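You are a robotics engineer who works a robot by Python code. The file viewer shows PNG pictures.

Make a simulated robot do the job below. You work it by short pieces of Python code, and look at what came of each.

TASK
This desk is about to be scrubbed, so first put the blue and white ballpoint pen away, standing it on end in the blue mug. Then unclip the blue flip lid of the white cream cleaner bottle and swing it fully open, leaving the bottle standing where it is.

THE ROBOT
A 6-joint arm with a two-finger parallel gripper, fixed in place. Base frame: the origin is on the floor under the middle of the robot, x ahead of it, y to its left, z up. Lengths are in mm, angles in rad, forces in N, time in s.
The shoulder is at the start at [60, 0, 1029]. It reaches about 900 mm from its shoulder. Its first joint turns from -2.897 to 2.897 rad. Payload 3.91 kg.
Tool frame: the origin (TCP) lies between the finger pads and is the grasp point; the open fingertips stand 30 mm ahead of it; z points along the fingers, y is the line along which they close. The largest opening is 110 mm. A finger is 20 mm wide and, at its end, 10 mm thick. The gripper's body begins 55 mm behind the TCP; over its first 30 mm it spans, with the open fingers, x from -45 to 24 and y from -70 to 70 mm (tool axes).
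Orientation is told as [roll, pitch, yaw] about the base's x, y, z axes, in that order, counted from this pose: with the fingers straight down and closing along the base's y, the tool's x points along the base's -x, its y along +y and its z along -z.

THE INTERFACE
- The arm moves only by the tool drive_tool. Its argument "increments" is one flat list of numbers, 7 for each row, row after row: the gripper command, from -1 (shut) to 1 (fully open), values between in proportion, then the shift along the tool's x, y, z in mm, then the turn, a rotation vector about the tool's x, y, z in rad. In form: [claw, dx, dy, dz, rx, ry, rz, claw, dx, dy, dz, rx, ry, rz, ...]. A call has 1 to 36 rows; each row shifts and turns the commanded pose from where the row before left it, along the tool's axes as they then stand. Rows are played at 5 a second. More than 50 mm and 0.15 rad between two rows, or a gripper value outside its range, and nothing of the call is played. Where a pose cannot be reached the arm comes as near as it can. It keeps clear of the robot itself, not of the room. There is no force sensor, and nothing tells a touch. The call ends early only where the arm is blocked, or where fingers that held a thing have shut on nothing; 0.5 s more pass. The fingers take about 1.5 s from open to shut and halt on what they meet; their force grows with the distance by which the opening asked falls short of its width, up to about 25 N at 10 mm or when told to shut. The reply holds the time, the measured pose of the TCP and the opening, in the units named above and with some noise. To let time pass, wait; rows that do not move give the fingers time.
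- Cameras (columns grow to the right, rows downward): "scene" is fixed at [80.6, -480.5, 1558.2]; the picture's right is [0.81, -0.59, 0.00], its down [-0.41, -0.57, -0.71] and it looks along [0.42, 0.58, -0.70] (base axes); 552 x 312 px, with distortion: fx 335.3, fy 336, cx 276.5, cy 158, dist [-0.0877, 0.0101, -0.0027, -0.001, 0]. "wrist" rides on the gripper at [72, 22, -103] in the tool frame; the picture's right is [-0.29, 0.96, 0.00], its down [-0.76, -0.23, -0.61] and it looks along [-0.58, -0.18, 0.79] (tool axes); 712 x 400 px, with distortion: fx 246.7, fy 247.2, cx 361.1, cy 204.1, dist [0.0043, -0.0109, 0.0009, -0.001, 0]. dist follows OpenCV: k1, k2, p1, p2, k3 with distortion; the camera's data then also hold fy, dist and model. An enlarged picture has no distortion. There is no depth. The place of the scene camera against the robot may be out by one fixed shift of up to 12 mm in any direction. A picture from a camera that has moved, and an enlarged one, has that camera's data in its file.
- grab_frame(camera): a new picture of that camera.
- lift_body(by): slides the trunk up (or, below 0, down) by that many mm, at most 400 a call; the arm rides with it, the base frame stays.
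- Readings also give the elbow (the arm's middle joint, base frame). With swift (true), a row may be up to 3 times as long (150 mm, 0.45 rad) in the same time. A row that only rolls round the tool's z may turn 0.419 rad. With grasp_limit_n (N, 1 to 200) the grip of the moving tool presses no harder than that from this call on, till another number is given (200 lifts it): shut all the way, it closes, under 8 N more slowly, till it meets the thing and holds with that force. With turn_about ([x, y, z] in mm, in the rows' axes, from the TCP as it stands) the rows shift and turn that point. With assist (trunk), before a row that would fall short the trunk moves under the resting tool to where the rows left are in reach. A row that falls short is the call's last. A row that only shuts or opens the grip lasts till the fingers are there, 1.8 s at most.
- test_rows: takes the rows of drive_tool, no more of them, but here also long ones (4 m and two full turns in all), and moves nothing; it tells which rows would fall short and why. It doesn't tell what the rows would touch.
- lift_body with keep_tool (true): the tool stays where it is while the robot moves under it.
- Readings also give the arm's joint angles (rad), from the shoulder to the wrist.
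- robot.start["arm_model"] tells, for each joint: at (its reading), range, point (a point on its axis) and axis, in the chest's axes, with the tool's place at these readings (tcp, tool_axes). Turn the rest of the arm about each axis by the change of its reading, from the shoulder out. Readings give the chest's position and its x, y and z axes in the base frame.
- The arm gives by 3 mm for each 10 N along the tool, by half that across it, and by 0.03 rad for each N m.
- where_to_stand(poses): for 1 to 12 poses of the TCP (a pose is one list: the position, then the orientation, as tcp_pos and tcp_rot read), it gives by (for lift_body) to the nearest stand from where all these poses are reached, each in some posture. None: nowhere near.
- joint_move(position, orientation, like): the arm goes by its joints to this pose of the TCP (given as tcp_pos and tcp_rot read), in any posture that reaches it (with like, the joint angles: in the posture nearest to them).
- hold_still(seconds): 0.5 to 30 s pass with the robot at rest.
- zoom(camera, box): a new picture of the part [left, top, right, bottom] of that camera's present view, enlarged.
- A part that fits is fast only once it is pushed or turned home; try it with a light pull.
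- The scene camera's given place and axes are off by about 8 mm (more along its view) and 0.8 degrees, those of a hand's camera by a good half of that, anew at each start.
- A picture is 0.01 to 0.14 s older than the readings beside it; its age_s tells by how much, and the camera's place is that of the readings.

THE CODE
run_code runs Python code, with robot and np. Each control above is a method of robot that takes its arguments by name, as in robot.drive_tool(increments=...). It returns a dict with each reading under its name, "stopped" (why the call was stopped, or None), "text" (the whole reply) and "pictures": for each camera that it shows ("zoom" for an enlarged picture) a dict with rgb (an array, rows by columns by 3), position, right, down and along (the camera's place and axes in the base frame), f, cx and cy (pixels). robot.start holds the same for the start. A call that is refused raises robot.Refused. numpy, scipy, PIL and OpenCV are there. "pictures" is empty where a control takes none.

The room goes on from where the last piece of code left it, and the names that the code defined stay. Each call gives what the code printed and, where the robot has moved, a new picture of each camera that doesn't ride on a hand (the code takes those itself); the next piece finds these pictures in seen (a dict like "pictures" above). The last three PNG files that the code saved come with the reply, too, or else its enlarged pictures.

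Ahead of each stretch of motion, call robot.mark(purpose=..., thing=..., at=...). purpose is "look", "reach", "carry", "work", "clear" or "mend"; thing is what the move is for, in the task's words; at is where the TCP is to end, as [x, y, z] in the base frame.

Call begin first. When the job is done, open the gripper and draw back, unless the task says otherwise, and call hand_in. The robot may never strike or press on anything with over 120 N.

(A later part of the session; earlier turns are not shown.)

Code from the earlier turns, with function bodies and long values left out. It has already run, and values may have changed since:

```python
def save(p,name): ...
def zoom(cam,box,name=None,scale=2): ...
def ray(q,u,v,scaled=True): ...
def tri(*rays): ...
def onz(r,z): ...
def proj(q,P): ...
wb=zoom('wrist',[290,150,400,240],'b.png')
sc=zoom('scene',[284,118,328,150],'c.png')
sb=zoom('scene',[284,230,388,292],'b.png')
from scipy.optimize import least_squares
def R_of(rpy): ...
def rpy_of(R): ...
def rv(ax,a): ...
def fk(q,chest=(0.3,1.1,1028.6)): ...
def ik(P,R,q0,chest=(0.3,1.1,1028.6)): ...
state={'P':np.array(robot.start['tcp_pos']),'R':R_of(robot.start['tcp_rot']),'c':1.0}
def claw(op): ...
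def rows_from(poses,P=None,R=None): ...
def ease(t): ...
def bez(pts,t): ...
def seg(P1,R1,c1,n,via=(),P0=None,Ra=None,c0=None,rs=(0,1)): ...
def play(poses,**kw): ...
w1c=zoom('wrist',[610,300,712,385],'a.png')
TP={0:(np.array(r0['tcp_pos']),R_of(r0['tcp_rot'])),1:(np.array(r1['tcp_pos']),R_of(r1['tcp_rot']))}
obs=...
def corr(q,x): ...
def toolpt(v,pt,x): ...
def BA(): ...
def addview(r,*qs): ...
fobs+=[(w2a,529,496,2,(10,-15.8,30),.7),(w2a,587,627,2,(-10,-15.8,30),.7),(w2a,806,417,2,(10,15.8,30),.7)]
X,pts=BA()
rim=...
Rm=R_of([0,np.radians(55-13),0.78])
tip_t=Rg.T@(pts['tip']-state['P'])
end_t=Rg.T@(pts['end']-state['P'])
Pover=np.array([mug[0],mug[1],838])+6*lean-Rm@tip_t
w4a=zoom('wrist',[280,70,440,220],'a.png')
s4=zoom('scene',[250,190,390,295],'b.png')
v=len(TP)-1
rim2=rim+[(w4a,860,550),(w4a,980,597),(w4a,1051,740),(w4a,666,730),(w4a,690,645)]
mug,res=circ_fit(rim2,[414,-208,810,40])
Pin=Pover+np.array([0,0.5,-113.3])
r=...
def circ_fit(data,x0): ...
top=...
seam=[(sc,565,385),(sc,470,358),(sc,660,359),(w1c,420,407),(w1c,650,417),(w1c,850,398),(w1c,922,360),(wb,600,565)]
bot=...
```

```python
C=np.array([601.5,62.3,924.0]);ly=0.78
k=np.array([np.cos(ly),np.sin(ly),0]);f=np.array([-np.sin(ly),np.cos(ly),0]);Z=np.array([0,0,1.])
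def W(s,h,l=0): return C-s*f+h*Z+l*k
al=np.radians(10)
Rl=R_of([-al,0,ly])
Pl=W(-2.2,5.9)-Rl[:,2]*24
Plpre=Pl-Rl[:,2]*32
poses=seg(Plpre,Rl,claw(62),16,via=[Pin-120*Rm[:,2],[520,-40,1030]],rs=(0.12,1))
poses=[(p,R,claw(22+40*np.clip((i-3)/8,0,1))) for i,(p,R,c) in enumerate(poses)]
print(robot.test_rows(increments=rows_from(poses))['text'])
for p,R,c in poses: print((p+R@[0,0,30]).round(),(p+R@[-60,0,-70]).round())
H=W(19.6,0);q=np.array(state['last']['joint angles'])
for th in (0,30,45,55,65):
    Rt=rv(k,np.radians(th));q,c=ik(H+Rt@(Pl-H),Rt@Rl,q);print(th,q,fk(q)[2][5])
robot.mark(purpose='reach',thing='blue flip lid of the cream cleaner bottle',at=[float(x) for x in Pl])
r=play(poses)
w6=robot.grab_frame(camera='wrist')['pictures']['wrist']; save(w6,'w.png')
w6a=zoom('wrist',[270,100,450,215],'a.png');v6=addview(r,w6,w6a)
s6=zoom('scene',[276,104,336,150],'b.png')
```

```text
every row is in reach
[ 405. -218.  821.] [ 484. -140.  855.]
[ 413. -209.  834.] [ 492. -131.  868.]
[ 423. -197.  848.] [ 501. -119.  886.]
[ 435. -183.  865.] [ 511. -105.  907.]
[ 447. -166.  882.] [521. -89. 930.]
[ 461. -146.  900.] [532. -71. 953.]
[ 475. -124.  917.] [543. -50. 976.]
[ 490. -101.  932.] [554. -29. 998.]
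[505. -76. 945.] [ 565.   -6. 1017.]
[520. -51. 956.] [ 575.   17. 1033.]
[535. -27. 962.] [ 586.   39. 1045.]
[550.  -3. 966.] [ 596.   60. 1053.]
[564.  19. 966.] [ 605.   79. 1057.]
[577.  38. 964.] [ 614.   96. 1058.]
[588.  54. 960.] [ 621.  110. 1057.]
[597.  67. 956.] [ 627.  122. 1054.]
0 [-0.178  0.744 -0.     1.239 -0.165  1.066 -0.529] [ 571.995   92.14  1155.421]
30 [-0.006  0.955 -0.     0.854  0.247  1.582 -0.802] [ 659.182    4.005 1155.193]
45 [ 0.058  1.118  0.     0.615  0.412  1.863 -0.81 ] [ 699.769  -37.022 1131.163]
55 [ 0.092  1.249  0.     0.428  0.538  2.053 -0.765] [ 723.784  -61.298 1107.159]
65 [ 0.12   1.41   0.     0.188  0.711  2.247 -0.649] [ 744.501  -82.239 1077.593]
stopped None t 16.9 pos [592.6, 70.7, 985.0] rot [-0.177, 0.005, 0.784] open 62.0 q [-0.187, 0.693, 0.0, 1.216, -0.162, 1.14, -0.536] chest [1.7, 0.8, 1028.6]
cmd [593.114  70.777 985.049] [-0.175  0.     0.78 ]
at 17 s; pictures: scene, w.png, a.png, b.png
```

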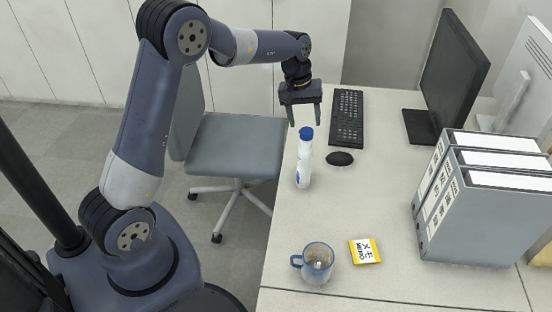

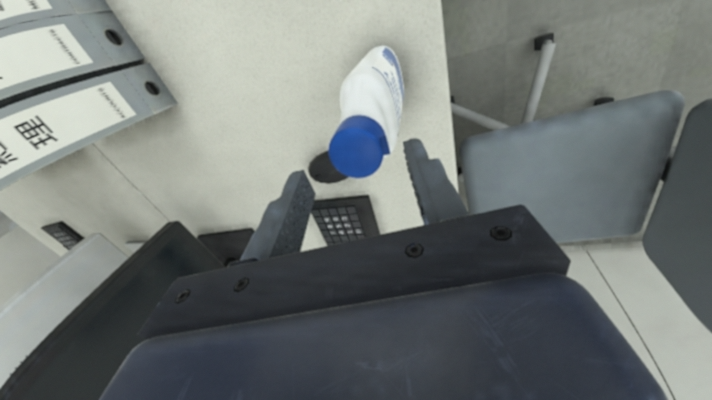

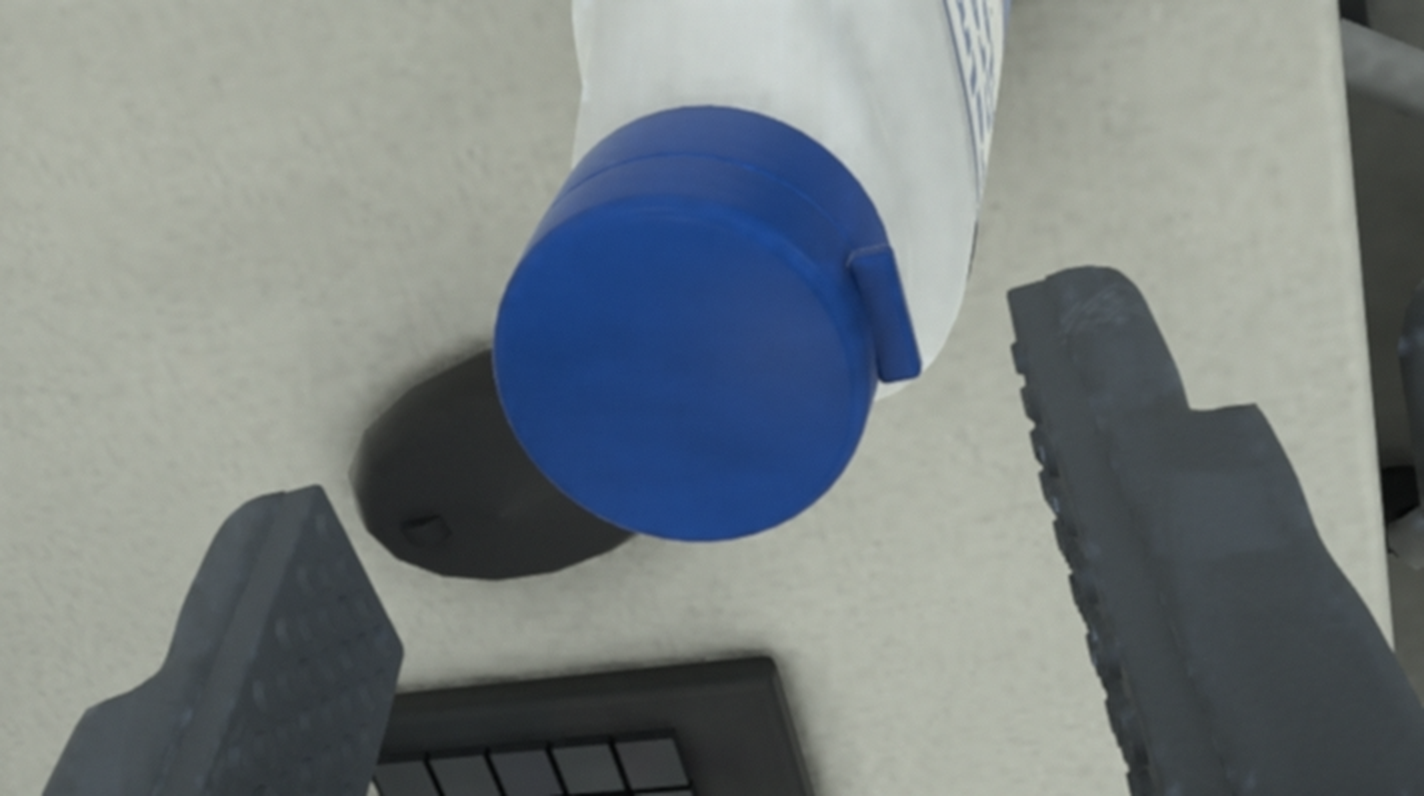

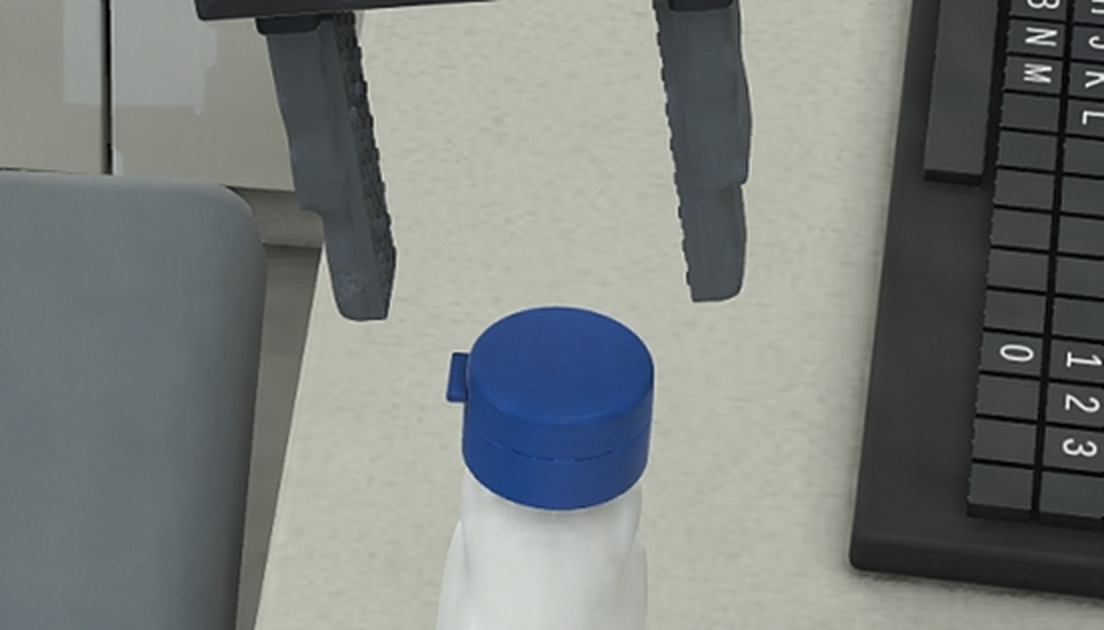

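```python
obs['tabF'].append((w6a,921,376));obs['tabN'].append((w6a,892,253))
obs['tabF'].append((s6,453,353));obs['tabN'].append((s6,447,394))
fobs+=[(w6a,321,484,v6,(10,-31,30),1),(w6a,405,650,v6,(-10,-31,30),1),(w6a,1006,291,v6,(10,31,30),1),
(s6,387,319,v6,(10,31,30),1.5),(s6,397,256,v6,(-10,31,30),1),(s6,692,302,v6,(10,-31,30),1.5)]
X,pts=BA()
print(X[12+6*v6:])
top+=[(w6a,700,543),(w6a,493,355),(w6a,560,492),(w6a,835,485),(w6a,520,265),(w6a,670,200)]
seam+=[(w6a,690,154),(w6a,580,181),(w6a,800,193)]
bot+=[(w6a,710,105),(w6a,610,135),(w6a,820,147),(w6a,875,210)]
for n,d,z in (('top',top,934),('seam',seam,924),('bot',bot,910)): print(n,circ_fit(d,[601,62,z,19]))
for q,u,v_,vw,pt,wt in fobs[-6:]: print(proj(corr(q,X),toolpt(vw,pt,X))-[u,v_])
a=onz(ray(corr(w6a,X),921,376),929);b=onz(ray(corr(w6a,X),892,253),929);print(a,b,np.arctan2(*(a-b)[1::-1]))
```

```text
cost 47.56665097975231 max 3.5143672053254846 cams [ 3.477  2.776 -7.91   0.002  0.01   0.014  3.943  2.101 -2.332  0.004
 -0.006 -0.   ]
tip [ 616.2 -100.6  722.8] [1.3 0.9 1. ]
end [482.4 -76.5 723.2] [1.  0.9 1. ]
clipf [518.  -80.1 728.1] [1.1 0.8 0.8]
clipn [479.1 -73.2 727.9] [1.  0.8 0.9]
mA [ 562.5 -204.2  730.7] [1.2 1.1 0.9]
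mB [ 598.6 -227.5  731.1] [1.3 1.1 0.9]
mC [ 560.1 -287.8  730.8] [1.3 1.3 1. ]
mD [ 523.5 -264.3  730.7] [1.2 1.3 0.9]
mbot1 [ 550.1 -194.9  719.2] [1.4 1.4 1. ]
mbot2 [ 510.5 -257.1  719.1] [1.2 1.3 1. ]
lab [567.2  44.9 739.5] [1.  0.8 0.8]
line [566.8  44.6 853.4] [0.8 0.6 0.7]
tabF [590.2  84.7 928.1] [0.7 0.6 0.8]
tabN [580.6  75.1 928.2] [0.7 0.6 0.7]
[-0.183 -0.276  0.113 -0.     0.     0.   ]
top (array([601.732,  63.557, 933.021,  19.428]), array([-0. , -0.4,  0.2, -0. ,  0.5, -0.2, -0.5, -0.2,  0.3,  0.1, -0.2,
       -0.2,  0.1,  0.2, -0. ,  0.2,  0.3, -0.2,  0.2, -0.3]))
seam (array([601.047,  63.368, 923.234,  19.276]), array([-0.2, -0.1, -0.2,  0. ,  0.1,  0.1, -0.1,  0.5, -0.2,  0.4, -0.4]))
bot (array([601.723,  63.432, 909.651,  19.742]), array([-0. ,  0.2,  0.1,  0.5, -0.2,  0. , -0. , -0.1, -0.2, -0. ,  0.5,
        0.1, -0.2, -0.1, -0. , -0.5, -0.4]))
[  5.384 -16.56 ]
[10.224 -6.258]
[  4.39  -17.993]
[-0.874  1.436]
[-1.279  4.984]
[-5.763  2.126]
[589.934  84.374 929.   ] [580.281  75.078 929.   ] 0.7665663863886855
at 17 s; pictures: none, as the robot has not moved
```

```python
C=np.array([601.7,63.5,923.3])
Pl=W(-1.9,6.2)-Rl[:,2]*23
robot.mark(purpose='reach',thing='blue flip lid of the cream cleaner bottle',at=[float(x) for x in Pl])
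r=play(seg(Pl,Rl,claw(54),5))
w7a=zoom('wrist',[270,110,450,225],'a.png');v7=addview(r,w7a)
s7=zoom('scene',[284,114,328,150],'b.png')
def SH(P): d=P-C; return np.array([-d@f,d[2],d@k]).round(1)
op=r['opening']/2
print(SH(toolpt(v7,(0,op,30),X)),SH(toolpt(v7,(0,-op,30),X)))
print(proj(corr(w7a,X),pts['tabF']),proj(corr(w7a,X),pts['tabN']))
print(proj(corr(s7,X),toolpt(v7,(10,op,30),X)),proj(corr(s7,X),toolpt(v7,(10,-op,30),X)))
```

```text
stopped None t 18.3 pos [597.3, 67.2, 952.5] rot [-0.175, 0.003, 0.784] open 54.2 q [-0.18, 0.745, 0.0, 1.237, -0.166, 1.066, -0.529] chest [1.7, 0.8, 1028.6]
cmd [597.555  67.69  952.151] [-0.175  0.     0.78 ]
[-27.2  -5.1  -0.7] [26.2  4.4 -0.5]
[938.946 472.567] [901.914 334.243]
[392.133 384.5  ] [719.793 369.253]
at 18 s; pictures: scene, a.png, b.png
```

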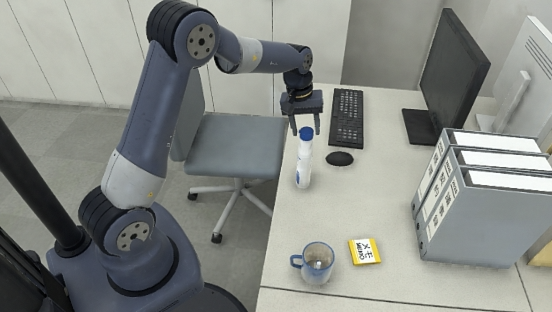

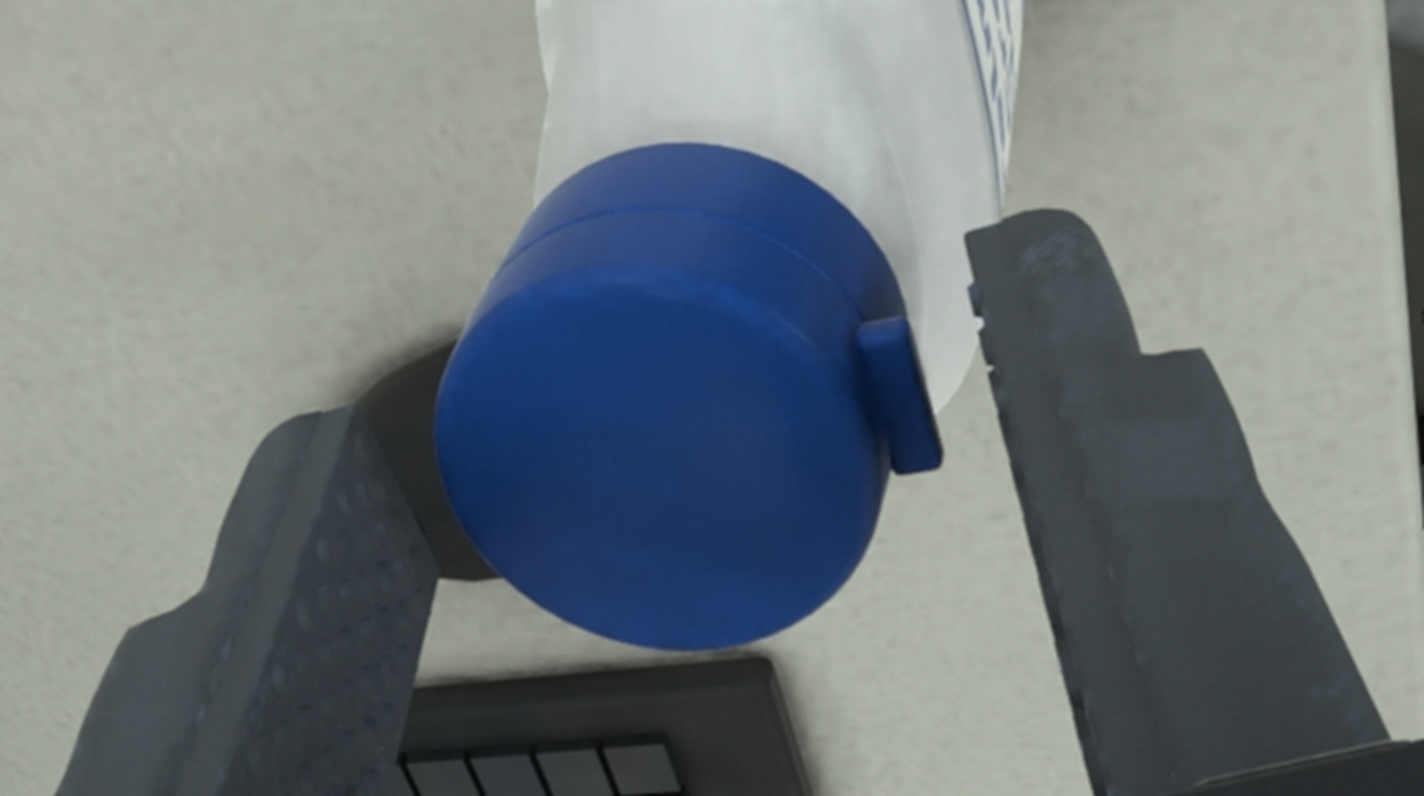

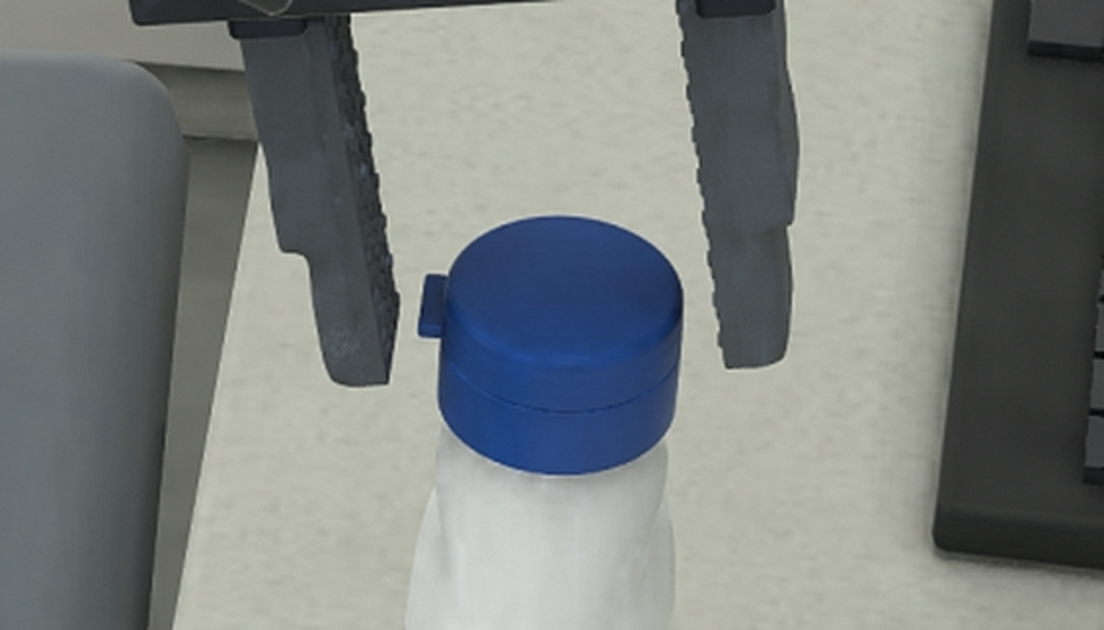

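```python
sB0=zoom('scene',[280,110,330,195],'c.png')
r=play([(Pl,Rl,-1.0)],grasp_limit_n=22)
w8a=zoom('wrist',[270,110,450,225],'a.png');v8=addview(r,w8a)
s8=zoom('scene',[284,114,328,150],'b.png')
sB1=zoom('scene',[280,110,330,195],'c.png')
```

```text
stopped None t 19.5 pos [597.4, 67.1, 952.4] rot [-0.173, 0.0, 0.785] open 43.3 q [-0.178, 0.744, 0.0, 1.241, -0.162, 1.061, -0.532] chest [1.7, 0.8, 1028.5]
cmd [597.555  67.69  952.151] [-0.175  0.     0.78 ]
at 19 s; pictures: scene, a.png, b.png, c.png
```

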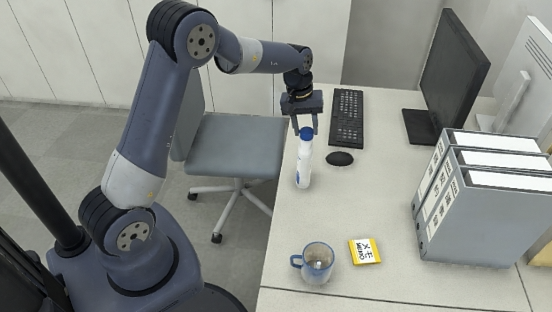

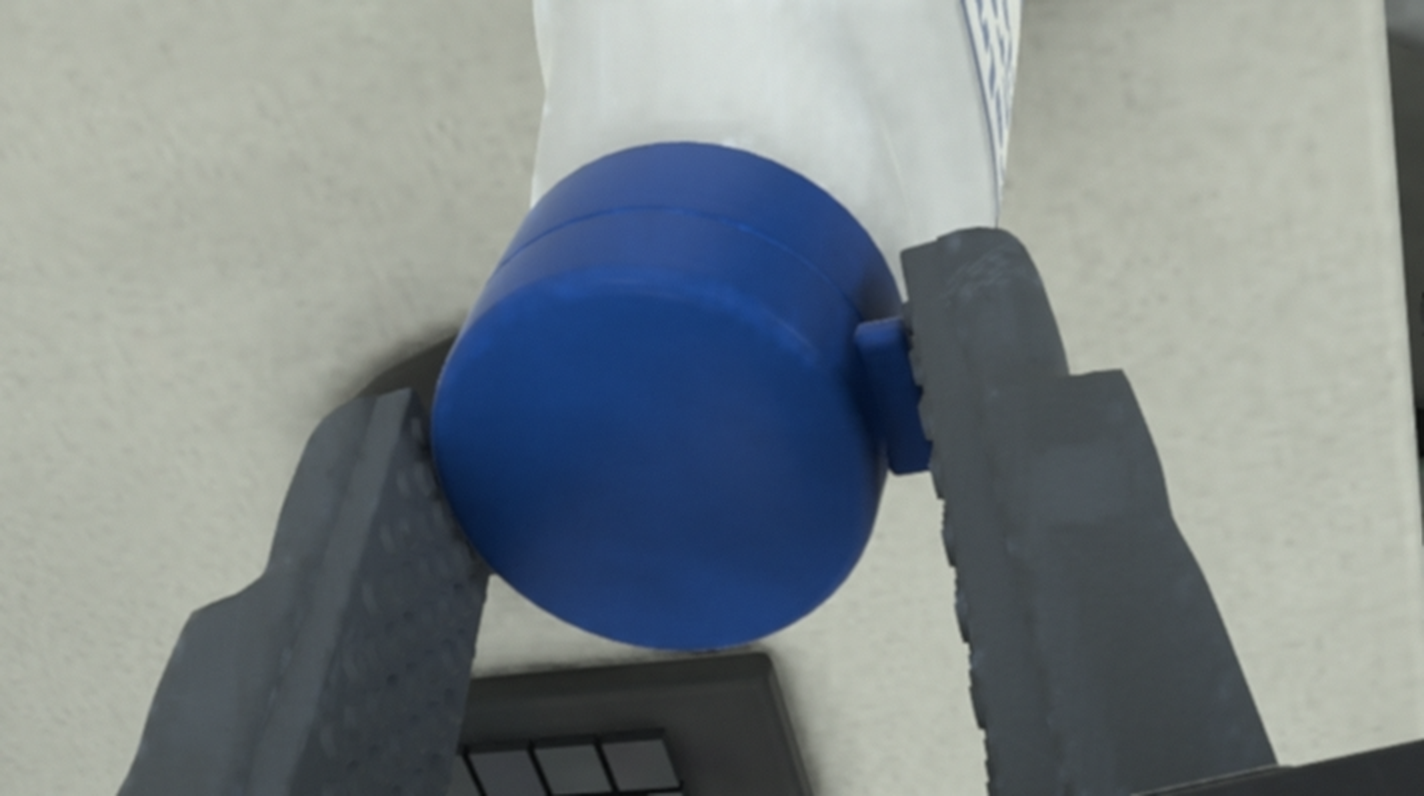

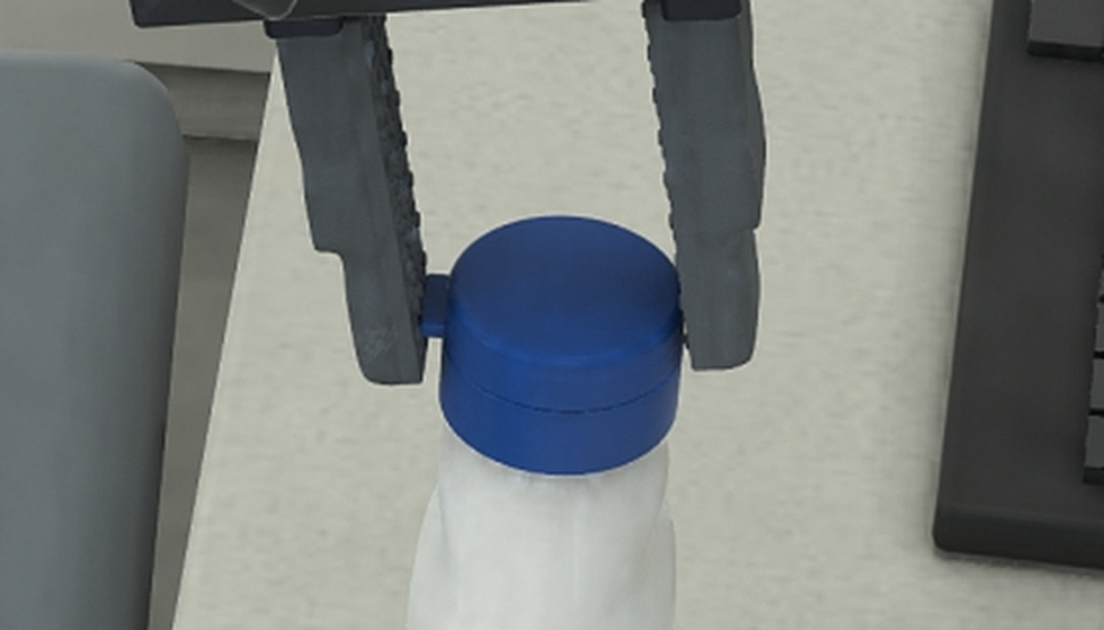

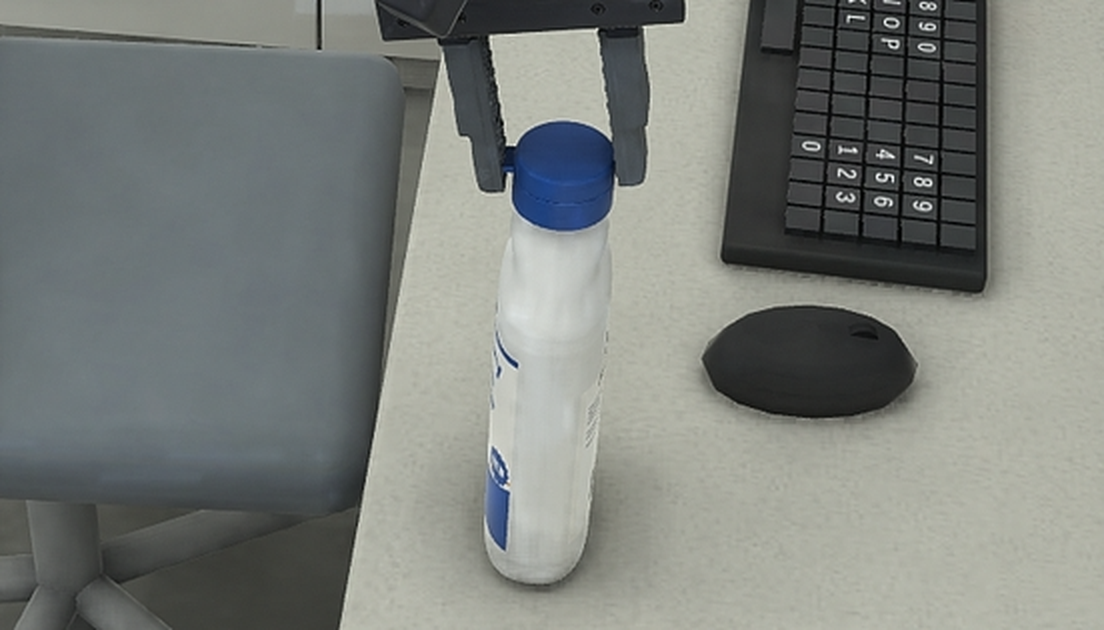

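```python
H=W(19.8,0)
def lidpose(th,off=np.zeros(3)):
    Rt=rv(k,np.radians(th));return (H+Rt@(Pl-H)+off,Rt@Rl,-1.0)
robot.mark(purpose='work',thing='blue flip lid of the cream cleaner bottle',at=[float(x) for x in lidpose(45)[0]])
r=play([lidpose(t,-Z*d) for t,d in ((0.5,1.0),(2,1.3),(4,1.3),(6,1.3),(8,1.3))])
w9a=zoom('wrist',[270,110,450,225],'a.png');v9=addview(r,w9a)
s9=zoom('scene',[284,114,328,150],'b.png')
sB2=zoom('scene',[280,110,330,195],'c.png')
```

```text
stopped None t 20.7 pos [599.5, 65.1, 954.8] rot [-0.041, -0.002, 0.788] open 43.3 q [-0.129, 0.782, 0.0, 1.154, -0.033, 1.178, -0.644] chest [1.6, 0.6, 1028.6]
cmd [600.555  64.658 954.146] [-0.035  0.     0.78 ]
at 21 s; pictures: scene, a.png, b.png, c.png
```

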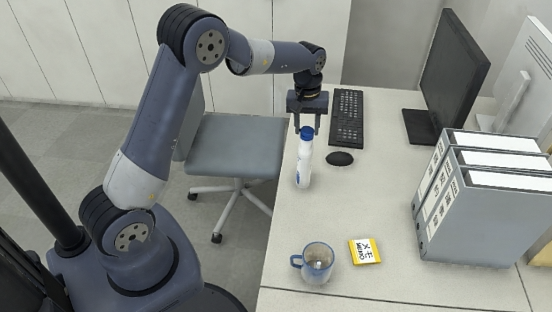

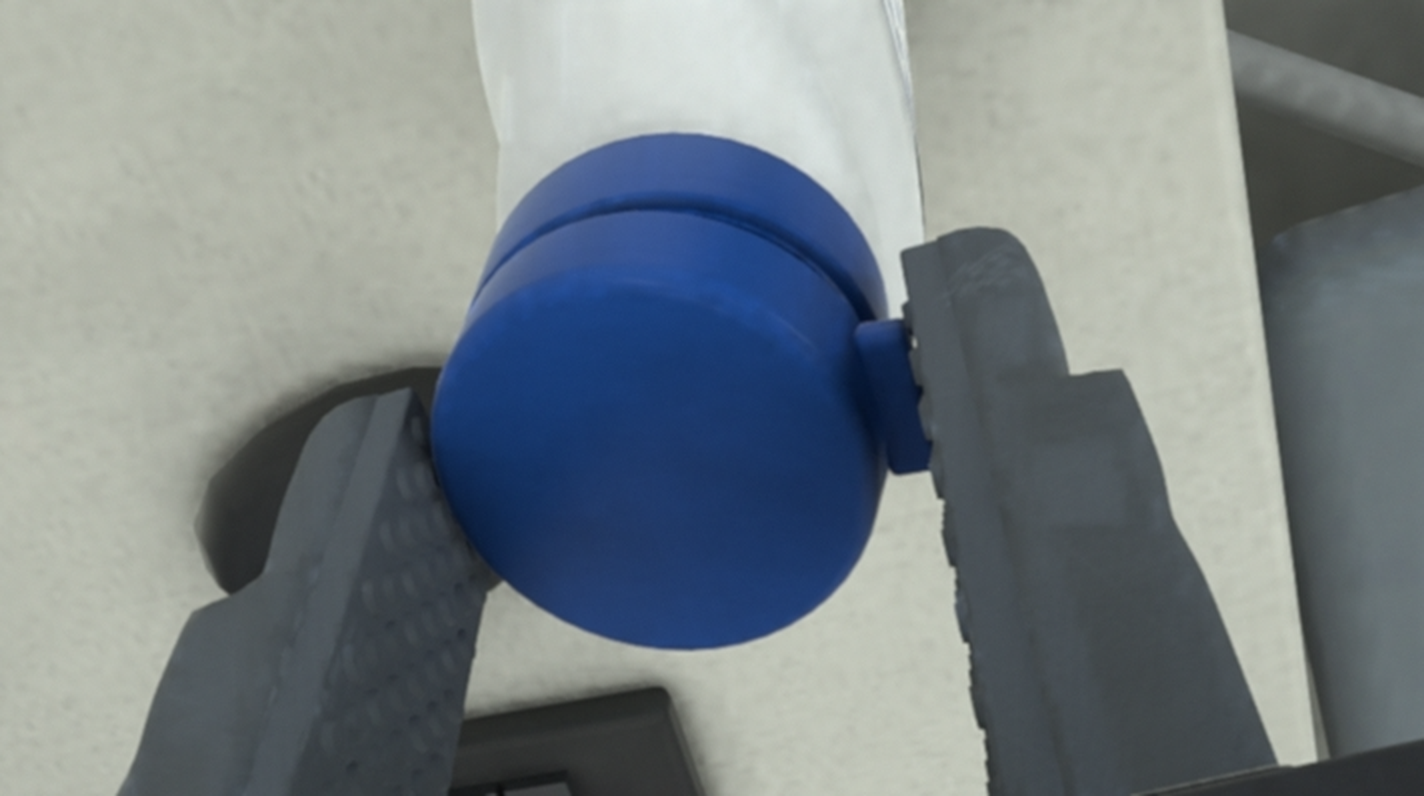

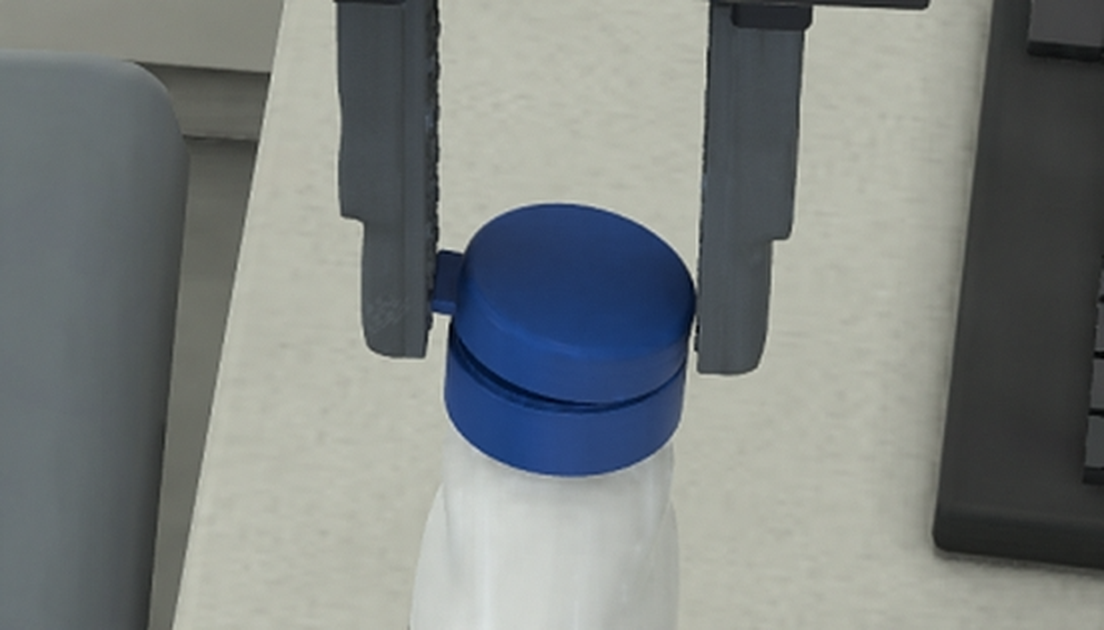

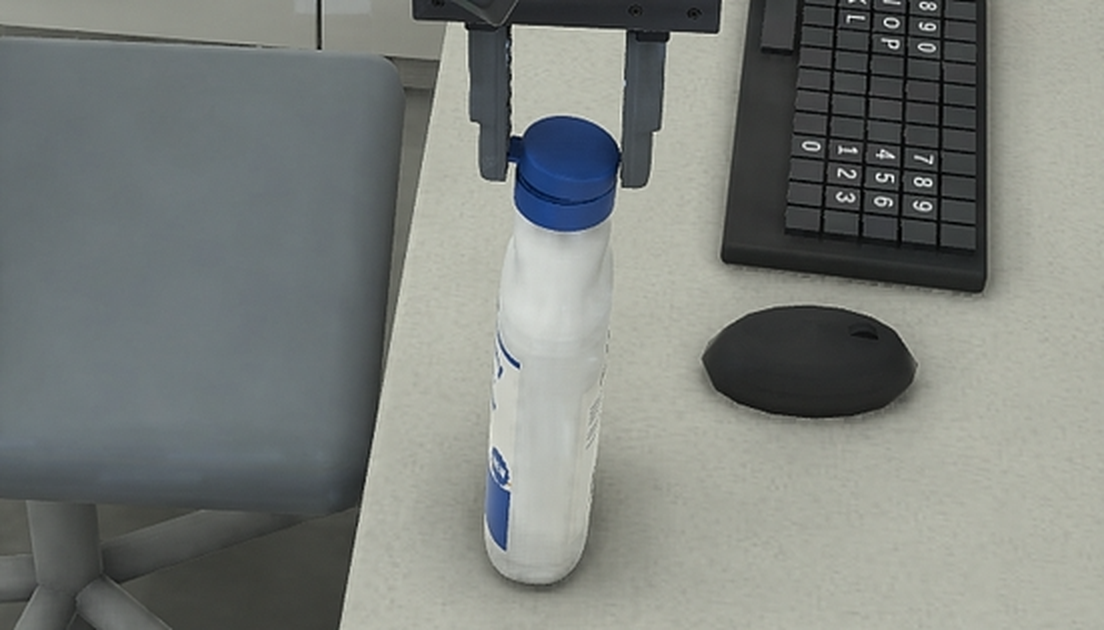

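```python
r=play([lidpose(t,-Z*d+f*b) for t,d,b in ((11,1.2,.2),(15,1.1,.4),(20,1.0,.5),(25,.9,.6),(28,.9,.6))])
w10a=zoom('wrist',[270,100,450,225],'a.png');v10=addview(r,w10a)
s10=zoom('scene',[284,114,328,150],'b.png')
sB3=zoom('scene',[280,110,330,195],'c.png')
```

```text
stopped None t 22.1 pos [609.3, 55.1, 960.6] rot [0.309, 0.003, 0.784] open 43.3 q [-0.019, 0.932, 0.0, 0.89, 0.222, 1.536, -0.796] chest [1.8, 0.6, 1028.6]
cmd [608.774  56.35  959.936] [0.314 0.    0.78 ]
at 22 s; pictures: scene, a.png, b.png, c.png
```

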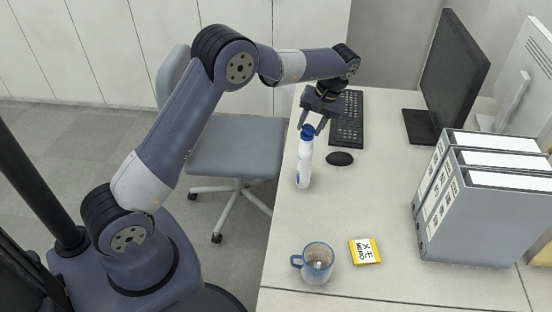

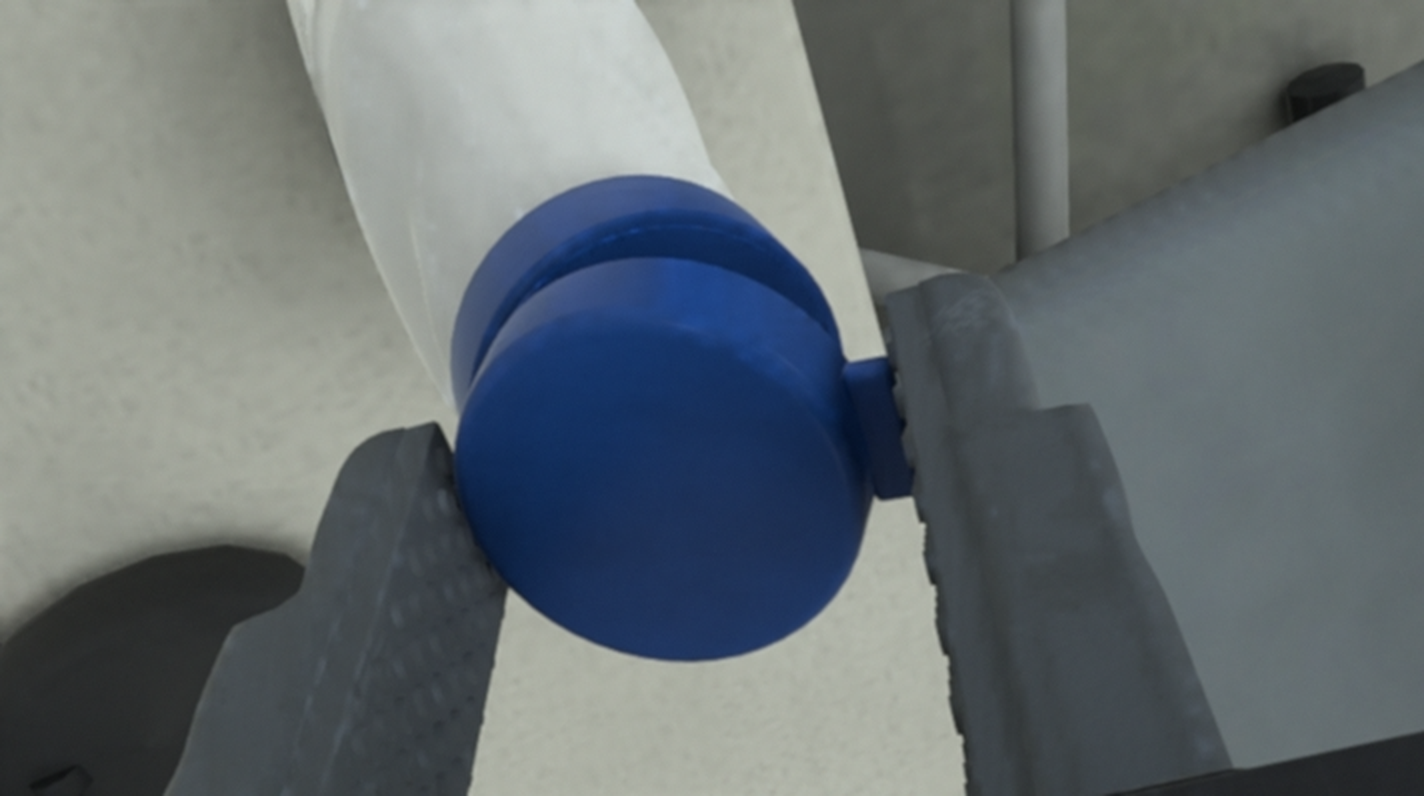

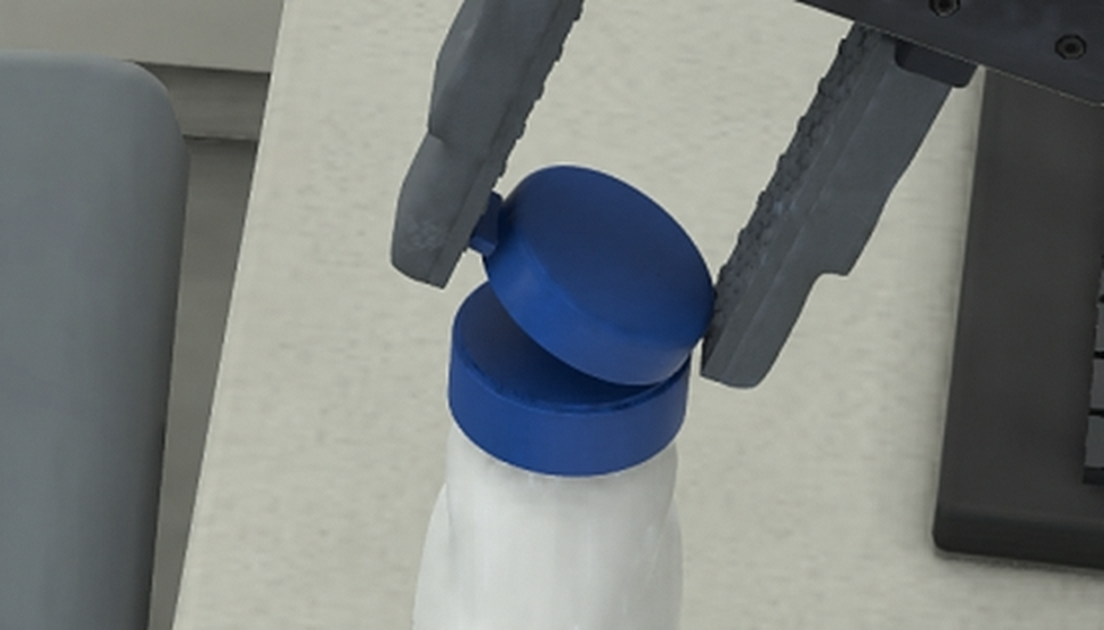

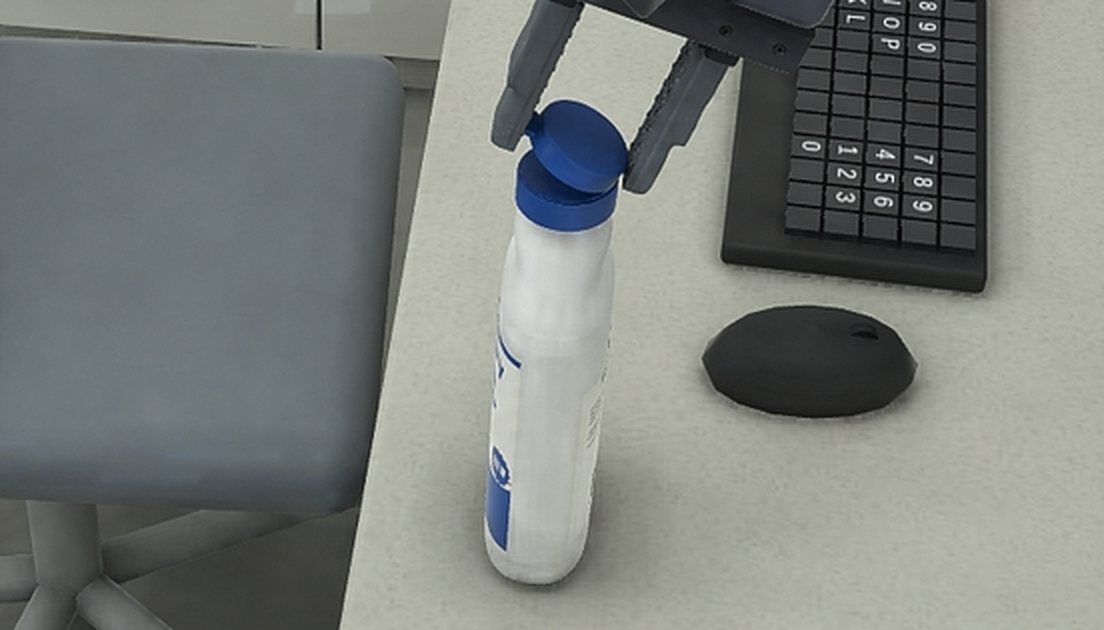

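```python
poses=[lidpose(t,-Z*d+f*b) for t,d,b in ((31,.9,.8),(36,.9,1.0),(41,.9,1.2),(45,.9,1.4),(48,.9,1.5))]
print(robot.test_rows(increments=rows_from(poses))['text'])
r=play(poses)
s11=zoom('scene',[284,114,328,150],'a.png')
print(SH(np.array(r['tcp_pos'])+R_of(r['tcp_rot'])@[0,21.6,30]))
```

```text
every row is in reach
stopped None t 23.3 pos [617.6, 46.5, 961.9] rot [0.661, -0.001, 0.781] open 43.3 q [0.068, 1.143, 0.0, 0.583, 0.447, 1.908, -0.806] chest [2.0, 0.4, 1028.6]
cmd [617.557  47.471 960.799] [0.663 0.    0.78 ]
[-12.2  28.2  -0.7]
at 23 s; pictures: scene, a.png
```

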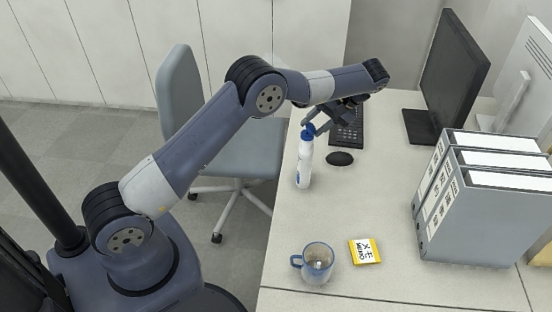

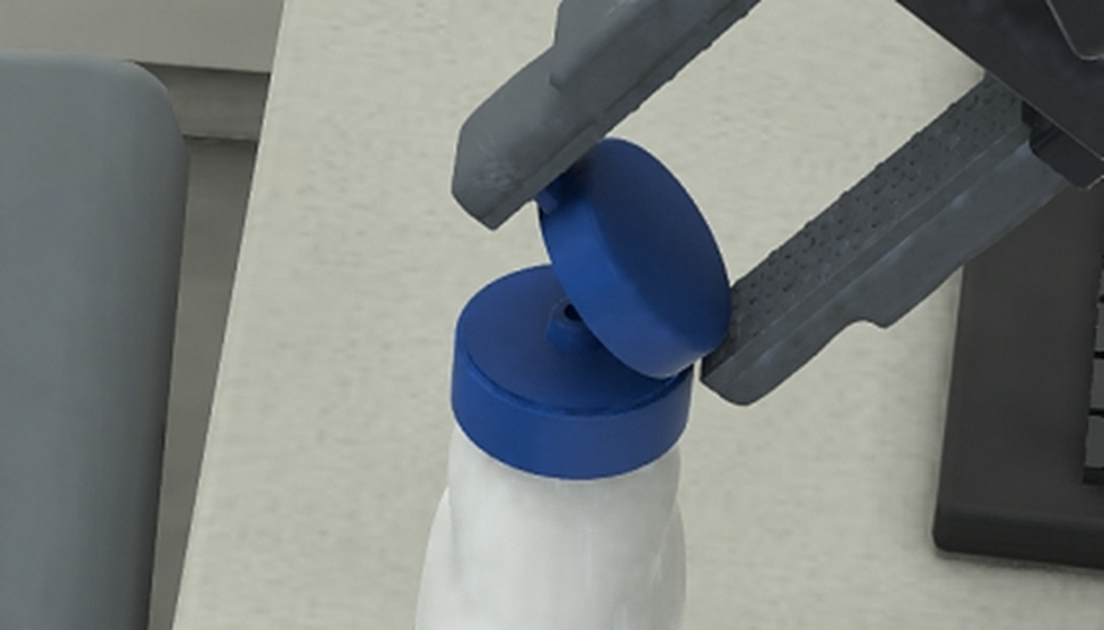

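```python
r=play([(state['P'],state['R'],claw(47.5))])
s12=zoom('scene',[284,114,328,150],'a.png')
w12a=zoom('wrist',[270,100,450,225],'b.png');v12=addview(r,w12a)
print(SH(np.array(r['tcp_pos'])+R_of(r['tcp_rot'])@[0,r['opening']/2,30]))
```

```text
stopped None t 23.9 pos [617.7, 47.3, 960.6] rot [0.663, 0.0, 0.782] open 47.6 q [0.068, 1.147, 0.0, 0.583, 0.447, 1.908, -0.806] chest [2.0, 0.5, 1028.5]
cmd [617.557  47.471 960.799] [0.663 0.    0.78 ]
[-14.5  28.3  -0.1]
at 24 s; pictures: scene, a.png, b.png
```

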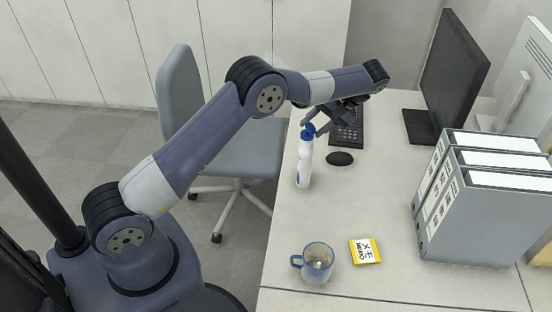

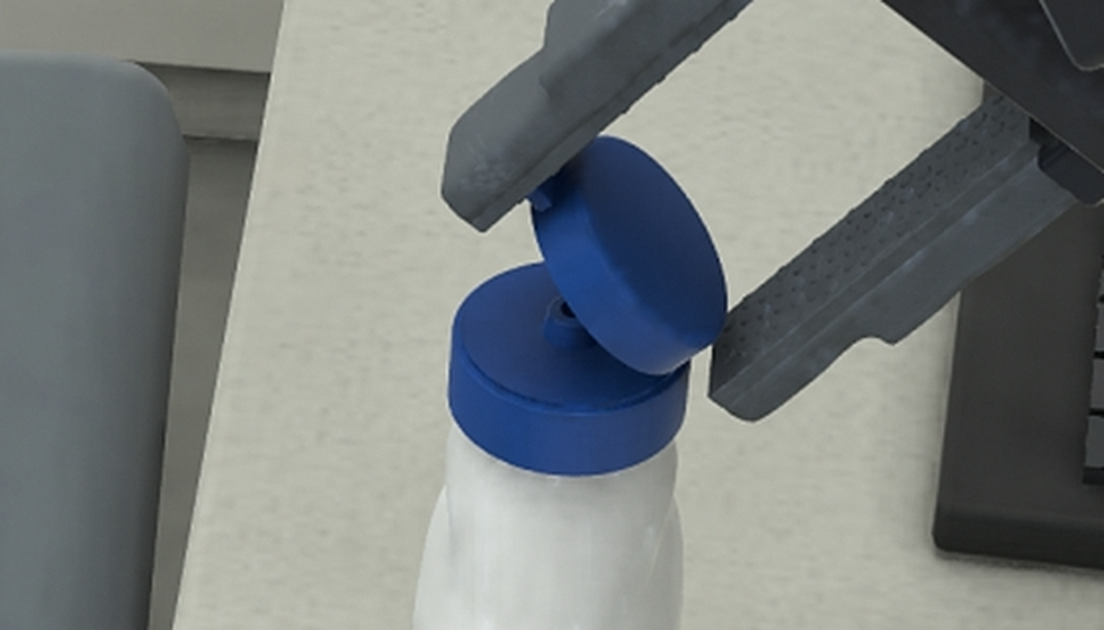

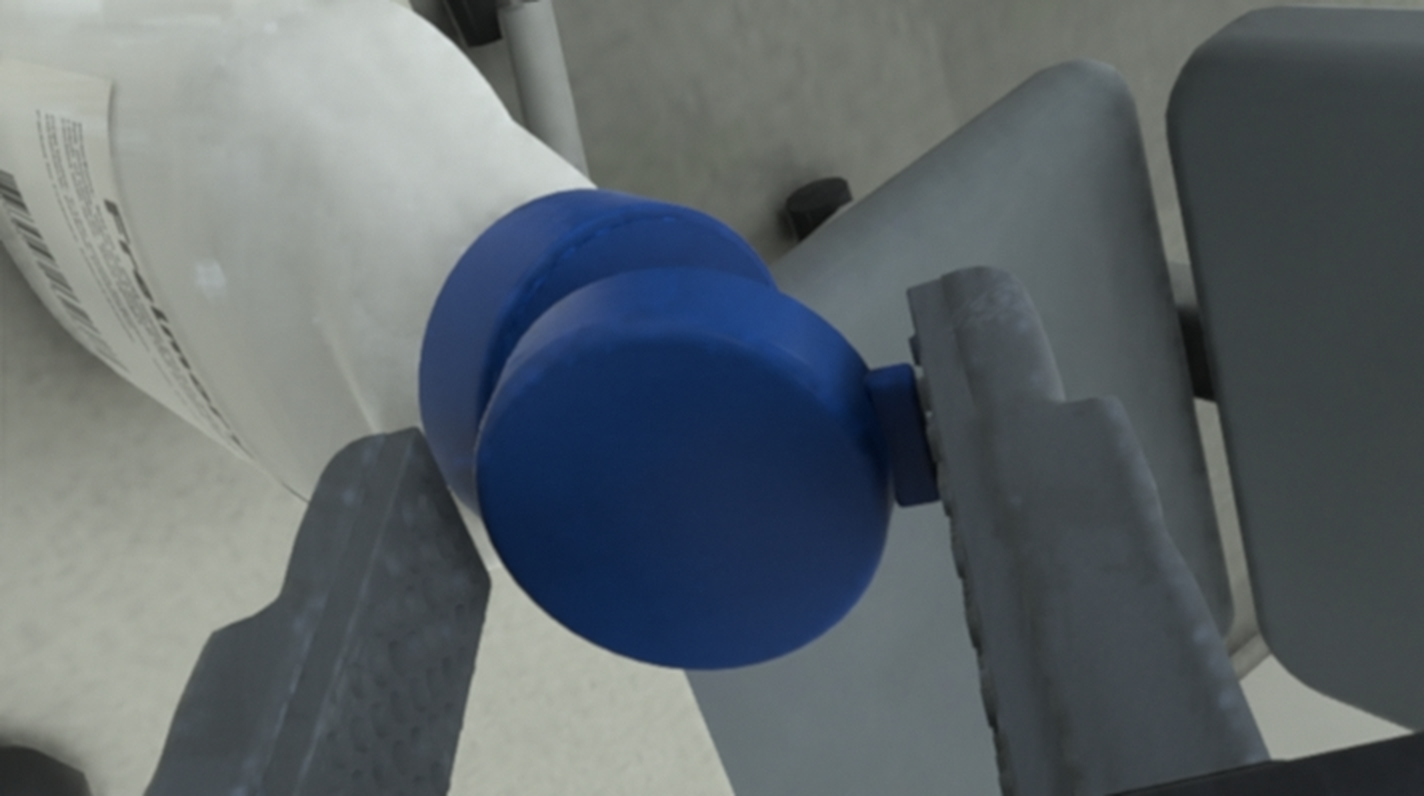

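```python
for q,v_,op,ob in ((s7,v7,27.1,[(389,384),(724,368)]),(s8,v8,21.65,[(422,383),(691,370)]),(s9,v9,21.65,[(425,358),(697,374)]),(s10,v10,21.65,[(444,289),(701,375)]),(s12,v12,23.8,[(484,232),(708,395)])):
    print([ (np.array(o)-proj(corr(q,X),toolpt(v_,(10,s*op,30),X))).round(1) for s,o in zip((1,-1),ob)])
def onplane(q,u,v,l):
    o,d=ray(corr(q,X),u,v);return o+d*(l-(o-C)@k)/(d@k)
for q,v_,uv in ((w8a,v8,(858,333)),(w12a,v12,(869,378))):
    P=onplane(q,*uv,-6.8);print(SH(P),TP[v_][1].T@(P-TP[v_][0]))
print(SH(onplane(s7,419,335,-6.8)),SH(onplane(s12,527,197,-6.8)),SH(onplane(s12,484,232,-10)),SH(onplane(s8,422,383,-10)))
```

```text
[array([-3.1, -0.5]), array([ 4.2, -1.3])]
[array([-3.2, -0.2]), array([ 4. , -1.3])]
[array([ 6.4, -2. ]), array([14.6, -0.2])]
[array([-6.7, -5.2]), array([ 2.9, -3.2])]
[array([ 4.7, -0. ]), array([9.8, 4.2])]
[-19.6   5.3  -6.8] [ 6.205 17.911 21.017]
[-4.  30.5 -6.8] [ 6.728 16.935 21.812]
[-23.4   2.8  -6.8] [-7.3 33.7 -6.8] [-13.7  28.3 -10. ] [-22.2  -4.7 -10. ]
at 24 s; pictures: none, as the robot has not moved
```

```python
Hs=np.array([19.3,1.3]);OP=47.5
def tippose(s,h,rho):
    R=R_of([np.radians(rho),0,ly]);return (W(s,h)-R@np.array([0,OP/2,30]),R,claw(OP))
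def roll_pose(th,rho,ds=0):
    t,p=np.radians([th,rho]);K=Hs+45*np.array([-np.cos(t),np.sin(t)])-8*np.array([np.sin(p),np.cos(p)]);return tippose(K[0]+ds,K[1],rho)
def arc_pose(a,rad,rho=0):
    t=np.radians(a);K=Hs+rad*np.array([-np.cos(t),np.sin(t)]);return tippose(*K,rho)
poses=[roll_pose(48,35,.6),roll_pose(48.5,29),roll_pose(49,22),roll_pose(50,15),roll_pose(52,8),roll_pose(54,3),roll_pose(58,0)]+[arc_pose(a,rad) for a,rad in ((60,37),(70,36),(80,35.5),(90,35.5),(97,35.5),(100,35.5))]
print(np.array(rows_from(poses)).reshape(-1,7))
robot.mark(purpose='work',thing='blue flip lid of the cream cleaner bottle',at=[float(x) for x in poses[-1][0]])
r=play(poses)
s13=zoom('scene',[284,114,328,150],'a.png')
w13a=zoom('wrist',[300,70,500,215],'b.png');v13=addview(r,w13a)
```

```text
[[-0.136  0.     1.55  -0.872  0.052  0.     0.   ]
 [-0.136  0.     2.831 -2.4    0.105 -0.     0.   ]
 [-0.136 -0.     2.725 -3.1    0.122  0.     0.   ]
 [-0.136 -0.     2.496 -3.427  0.122 -0.    -0.   ]
 [-0.136 -0.     1.935 -4.001  0.122 -0.    -0.   ]
 [-0.136 -0.     0.897 -3.097  0.087 -0.     0.   ]
 [-0.136 -0.    -1.325 -3.103  0.052  0.    -0.   ]
 [-0.136  0.    -5.346 -1.881  0.     0.     0.   ]
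 [-0.136 -0.    -6.187 -1.786  0.     0.     0.   ]
 [-0.136  0.    -6.148 -1.132  0.     0.     0.   ]
 [-0.136 -0.    -6.165 -0.539  0.     0.     0.   ]
 [-0.136  0.    -4.326  0.265  0.     0.     0.   ]
 [-0.136  0.    -1.838  0.275  0.     0.     0.   ]]
stopped None t 27.4 pos [636.1, 27.6, 989.4] rot [-0.001, 0.003, 0.781] open 47.4 q [-0.049, 0.848, 0.0, 0.925, -0.003, 1.37, -0.731] chest [1.8, 0.6, 1028.6]
cmd [636.312  28.513 989.561] [0.   0.   0.78]
at 27 s; pictures: scene, a.png, b.png
```

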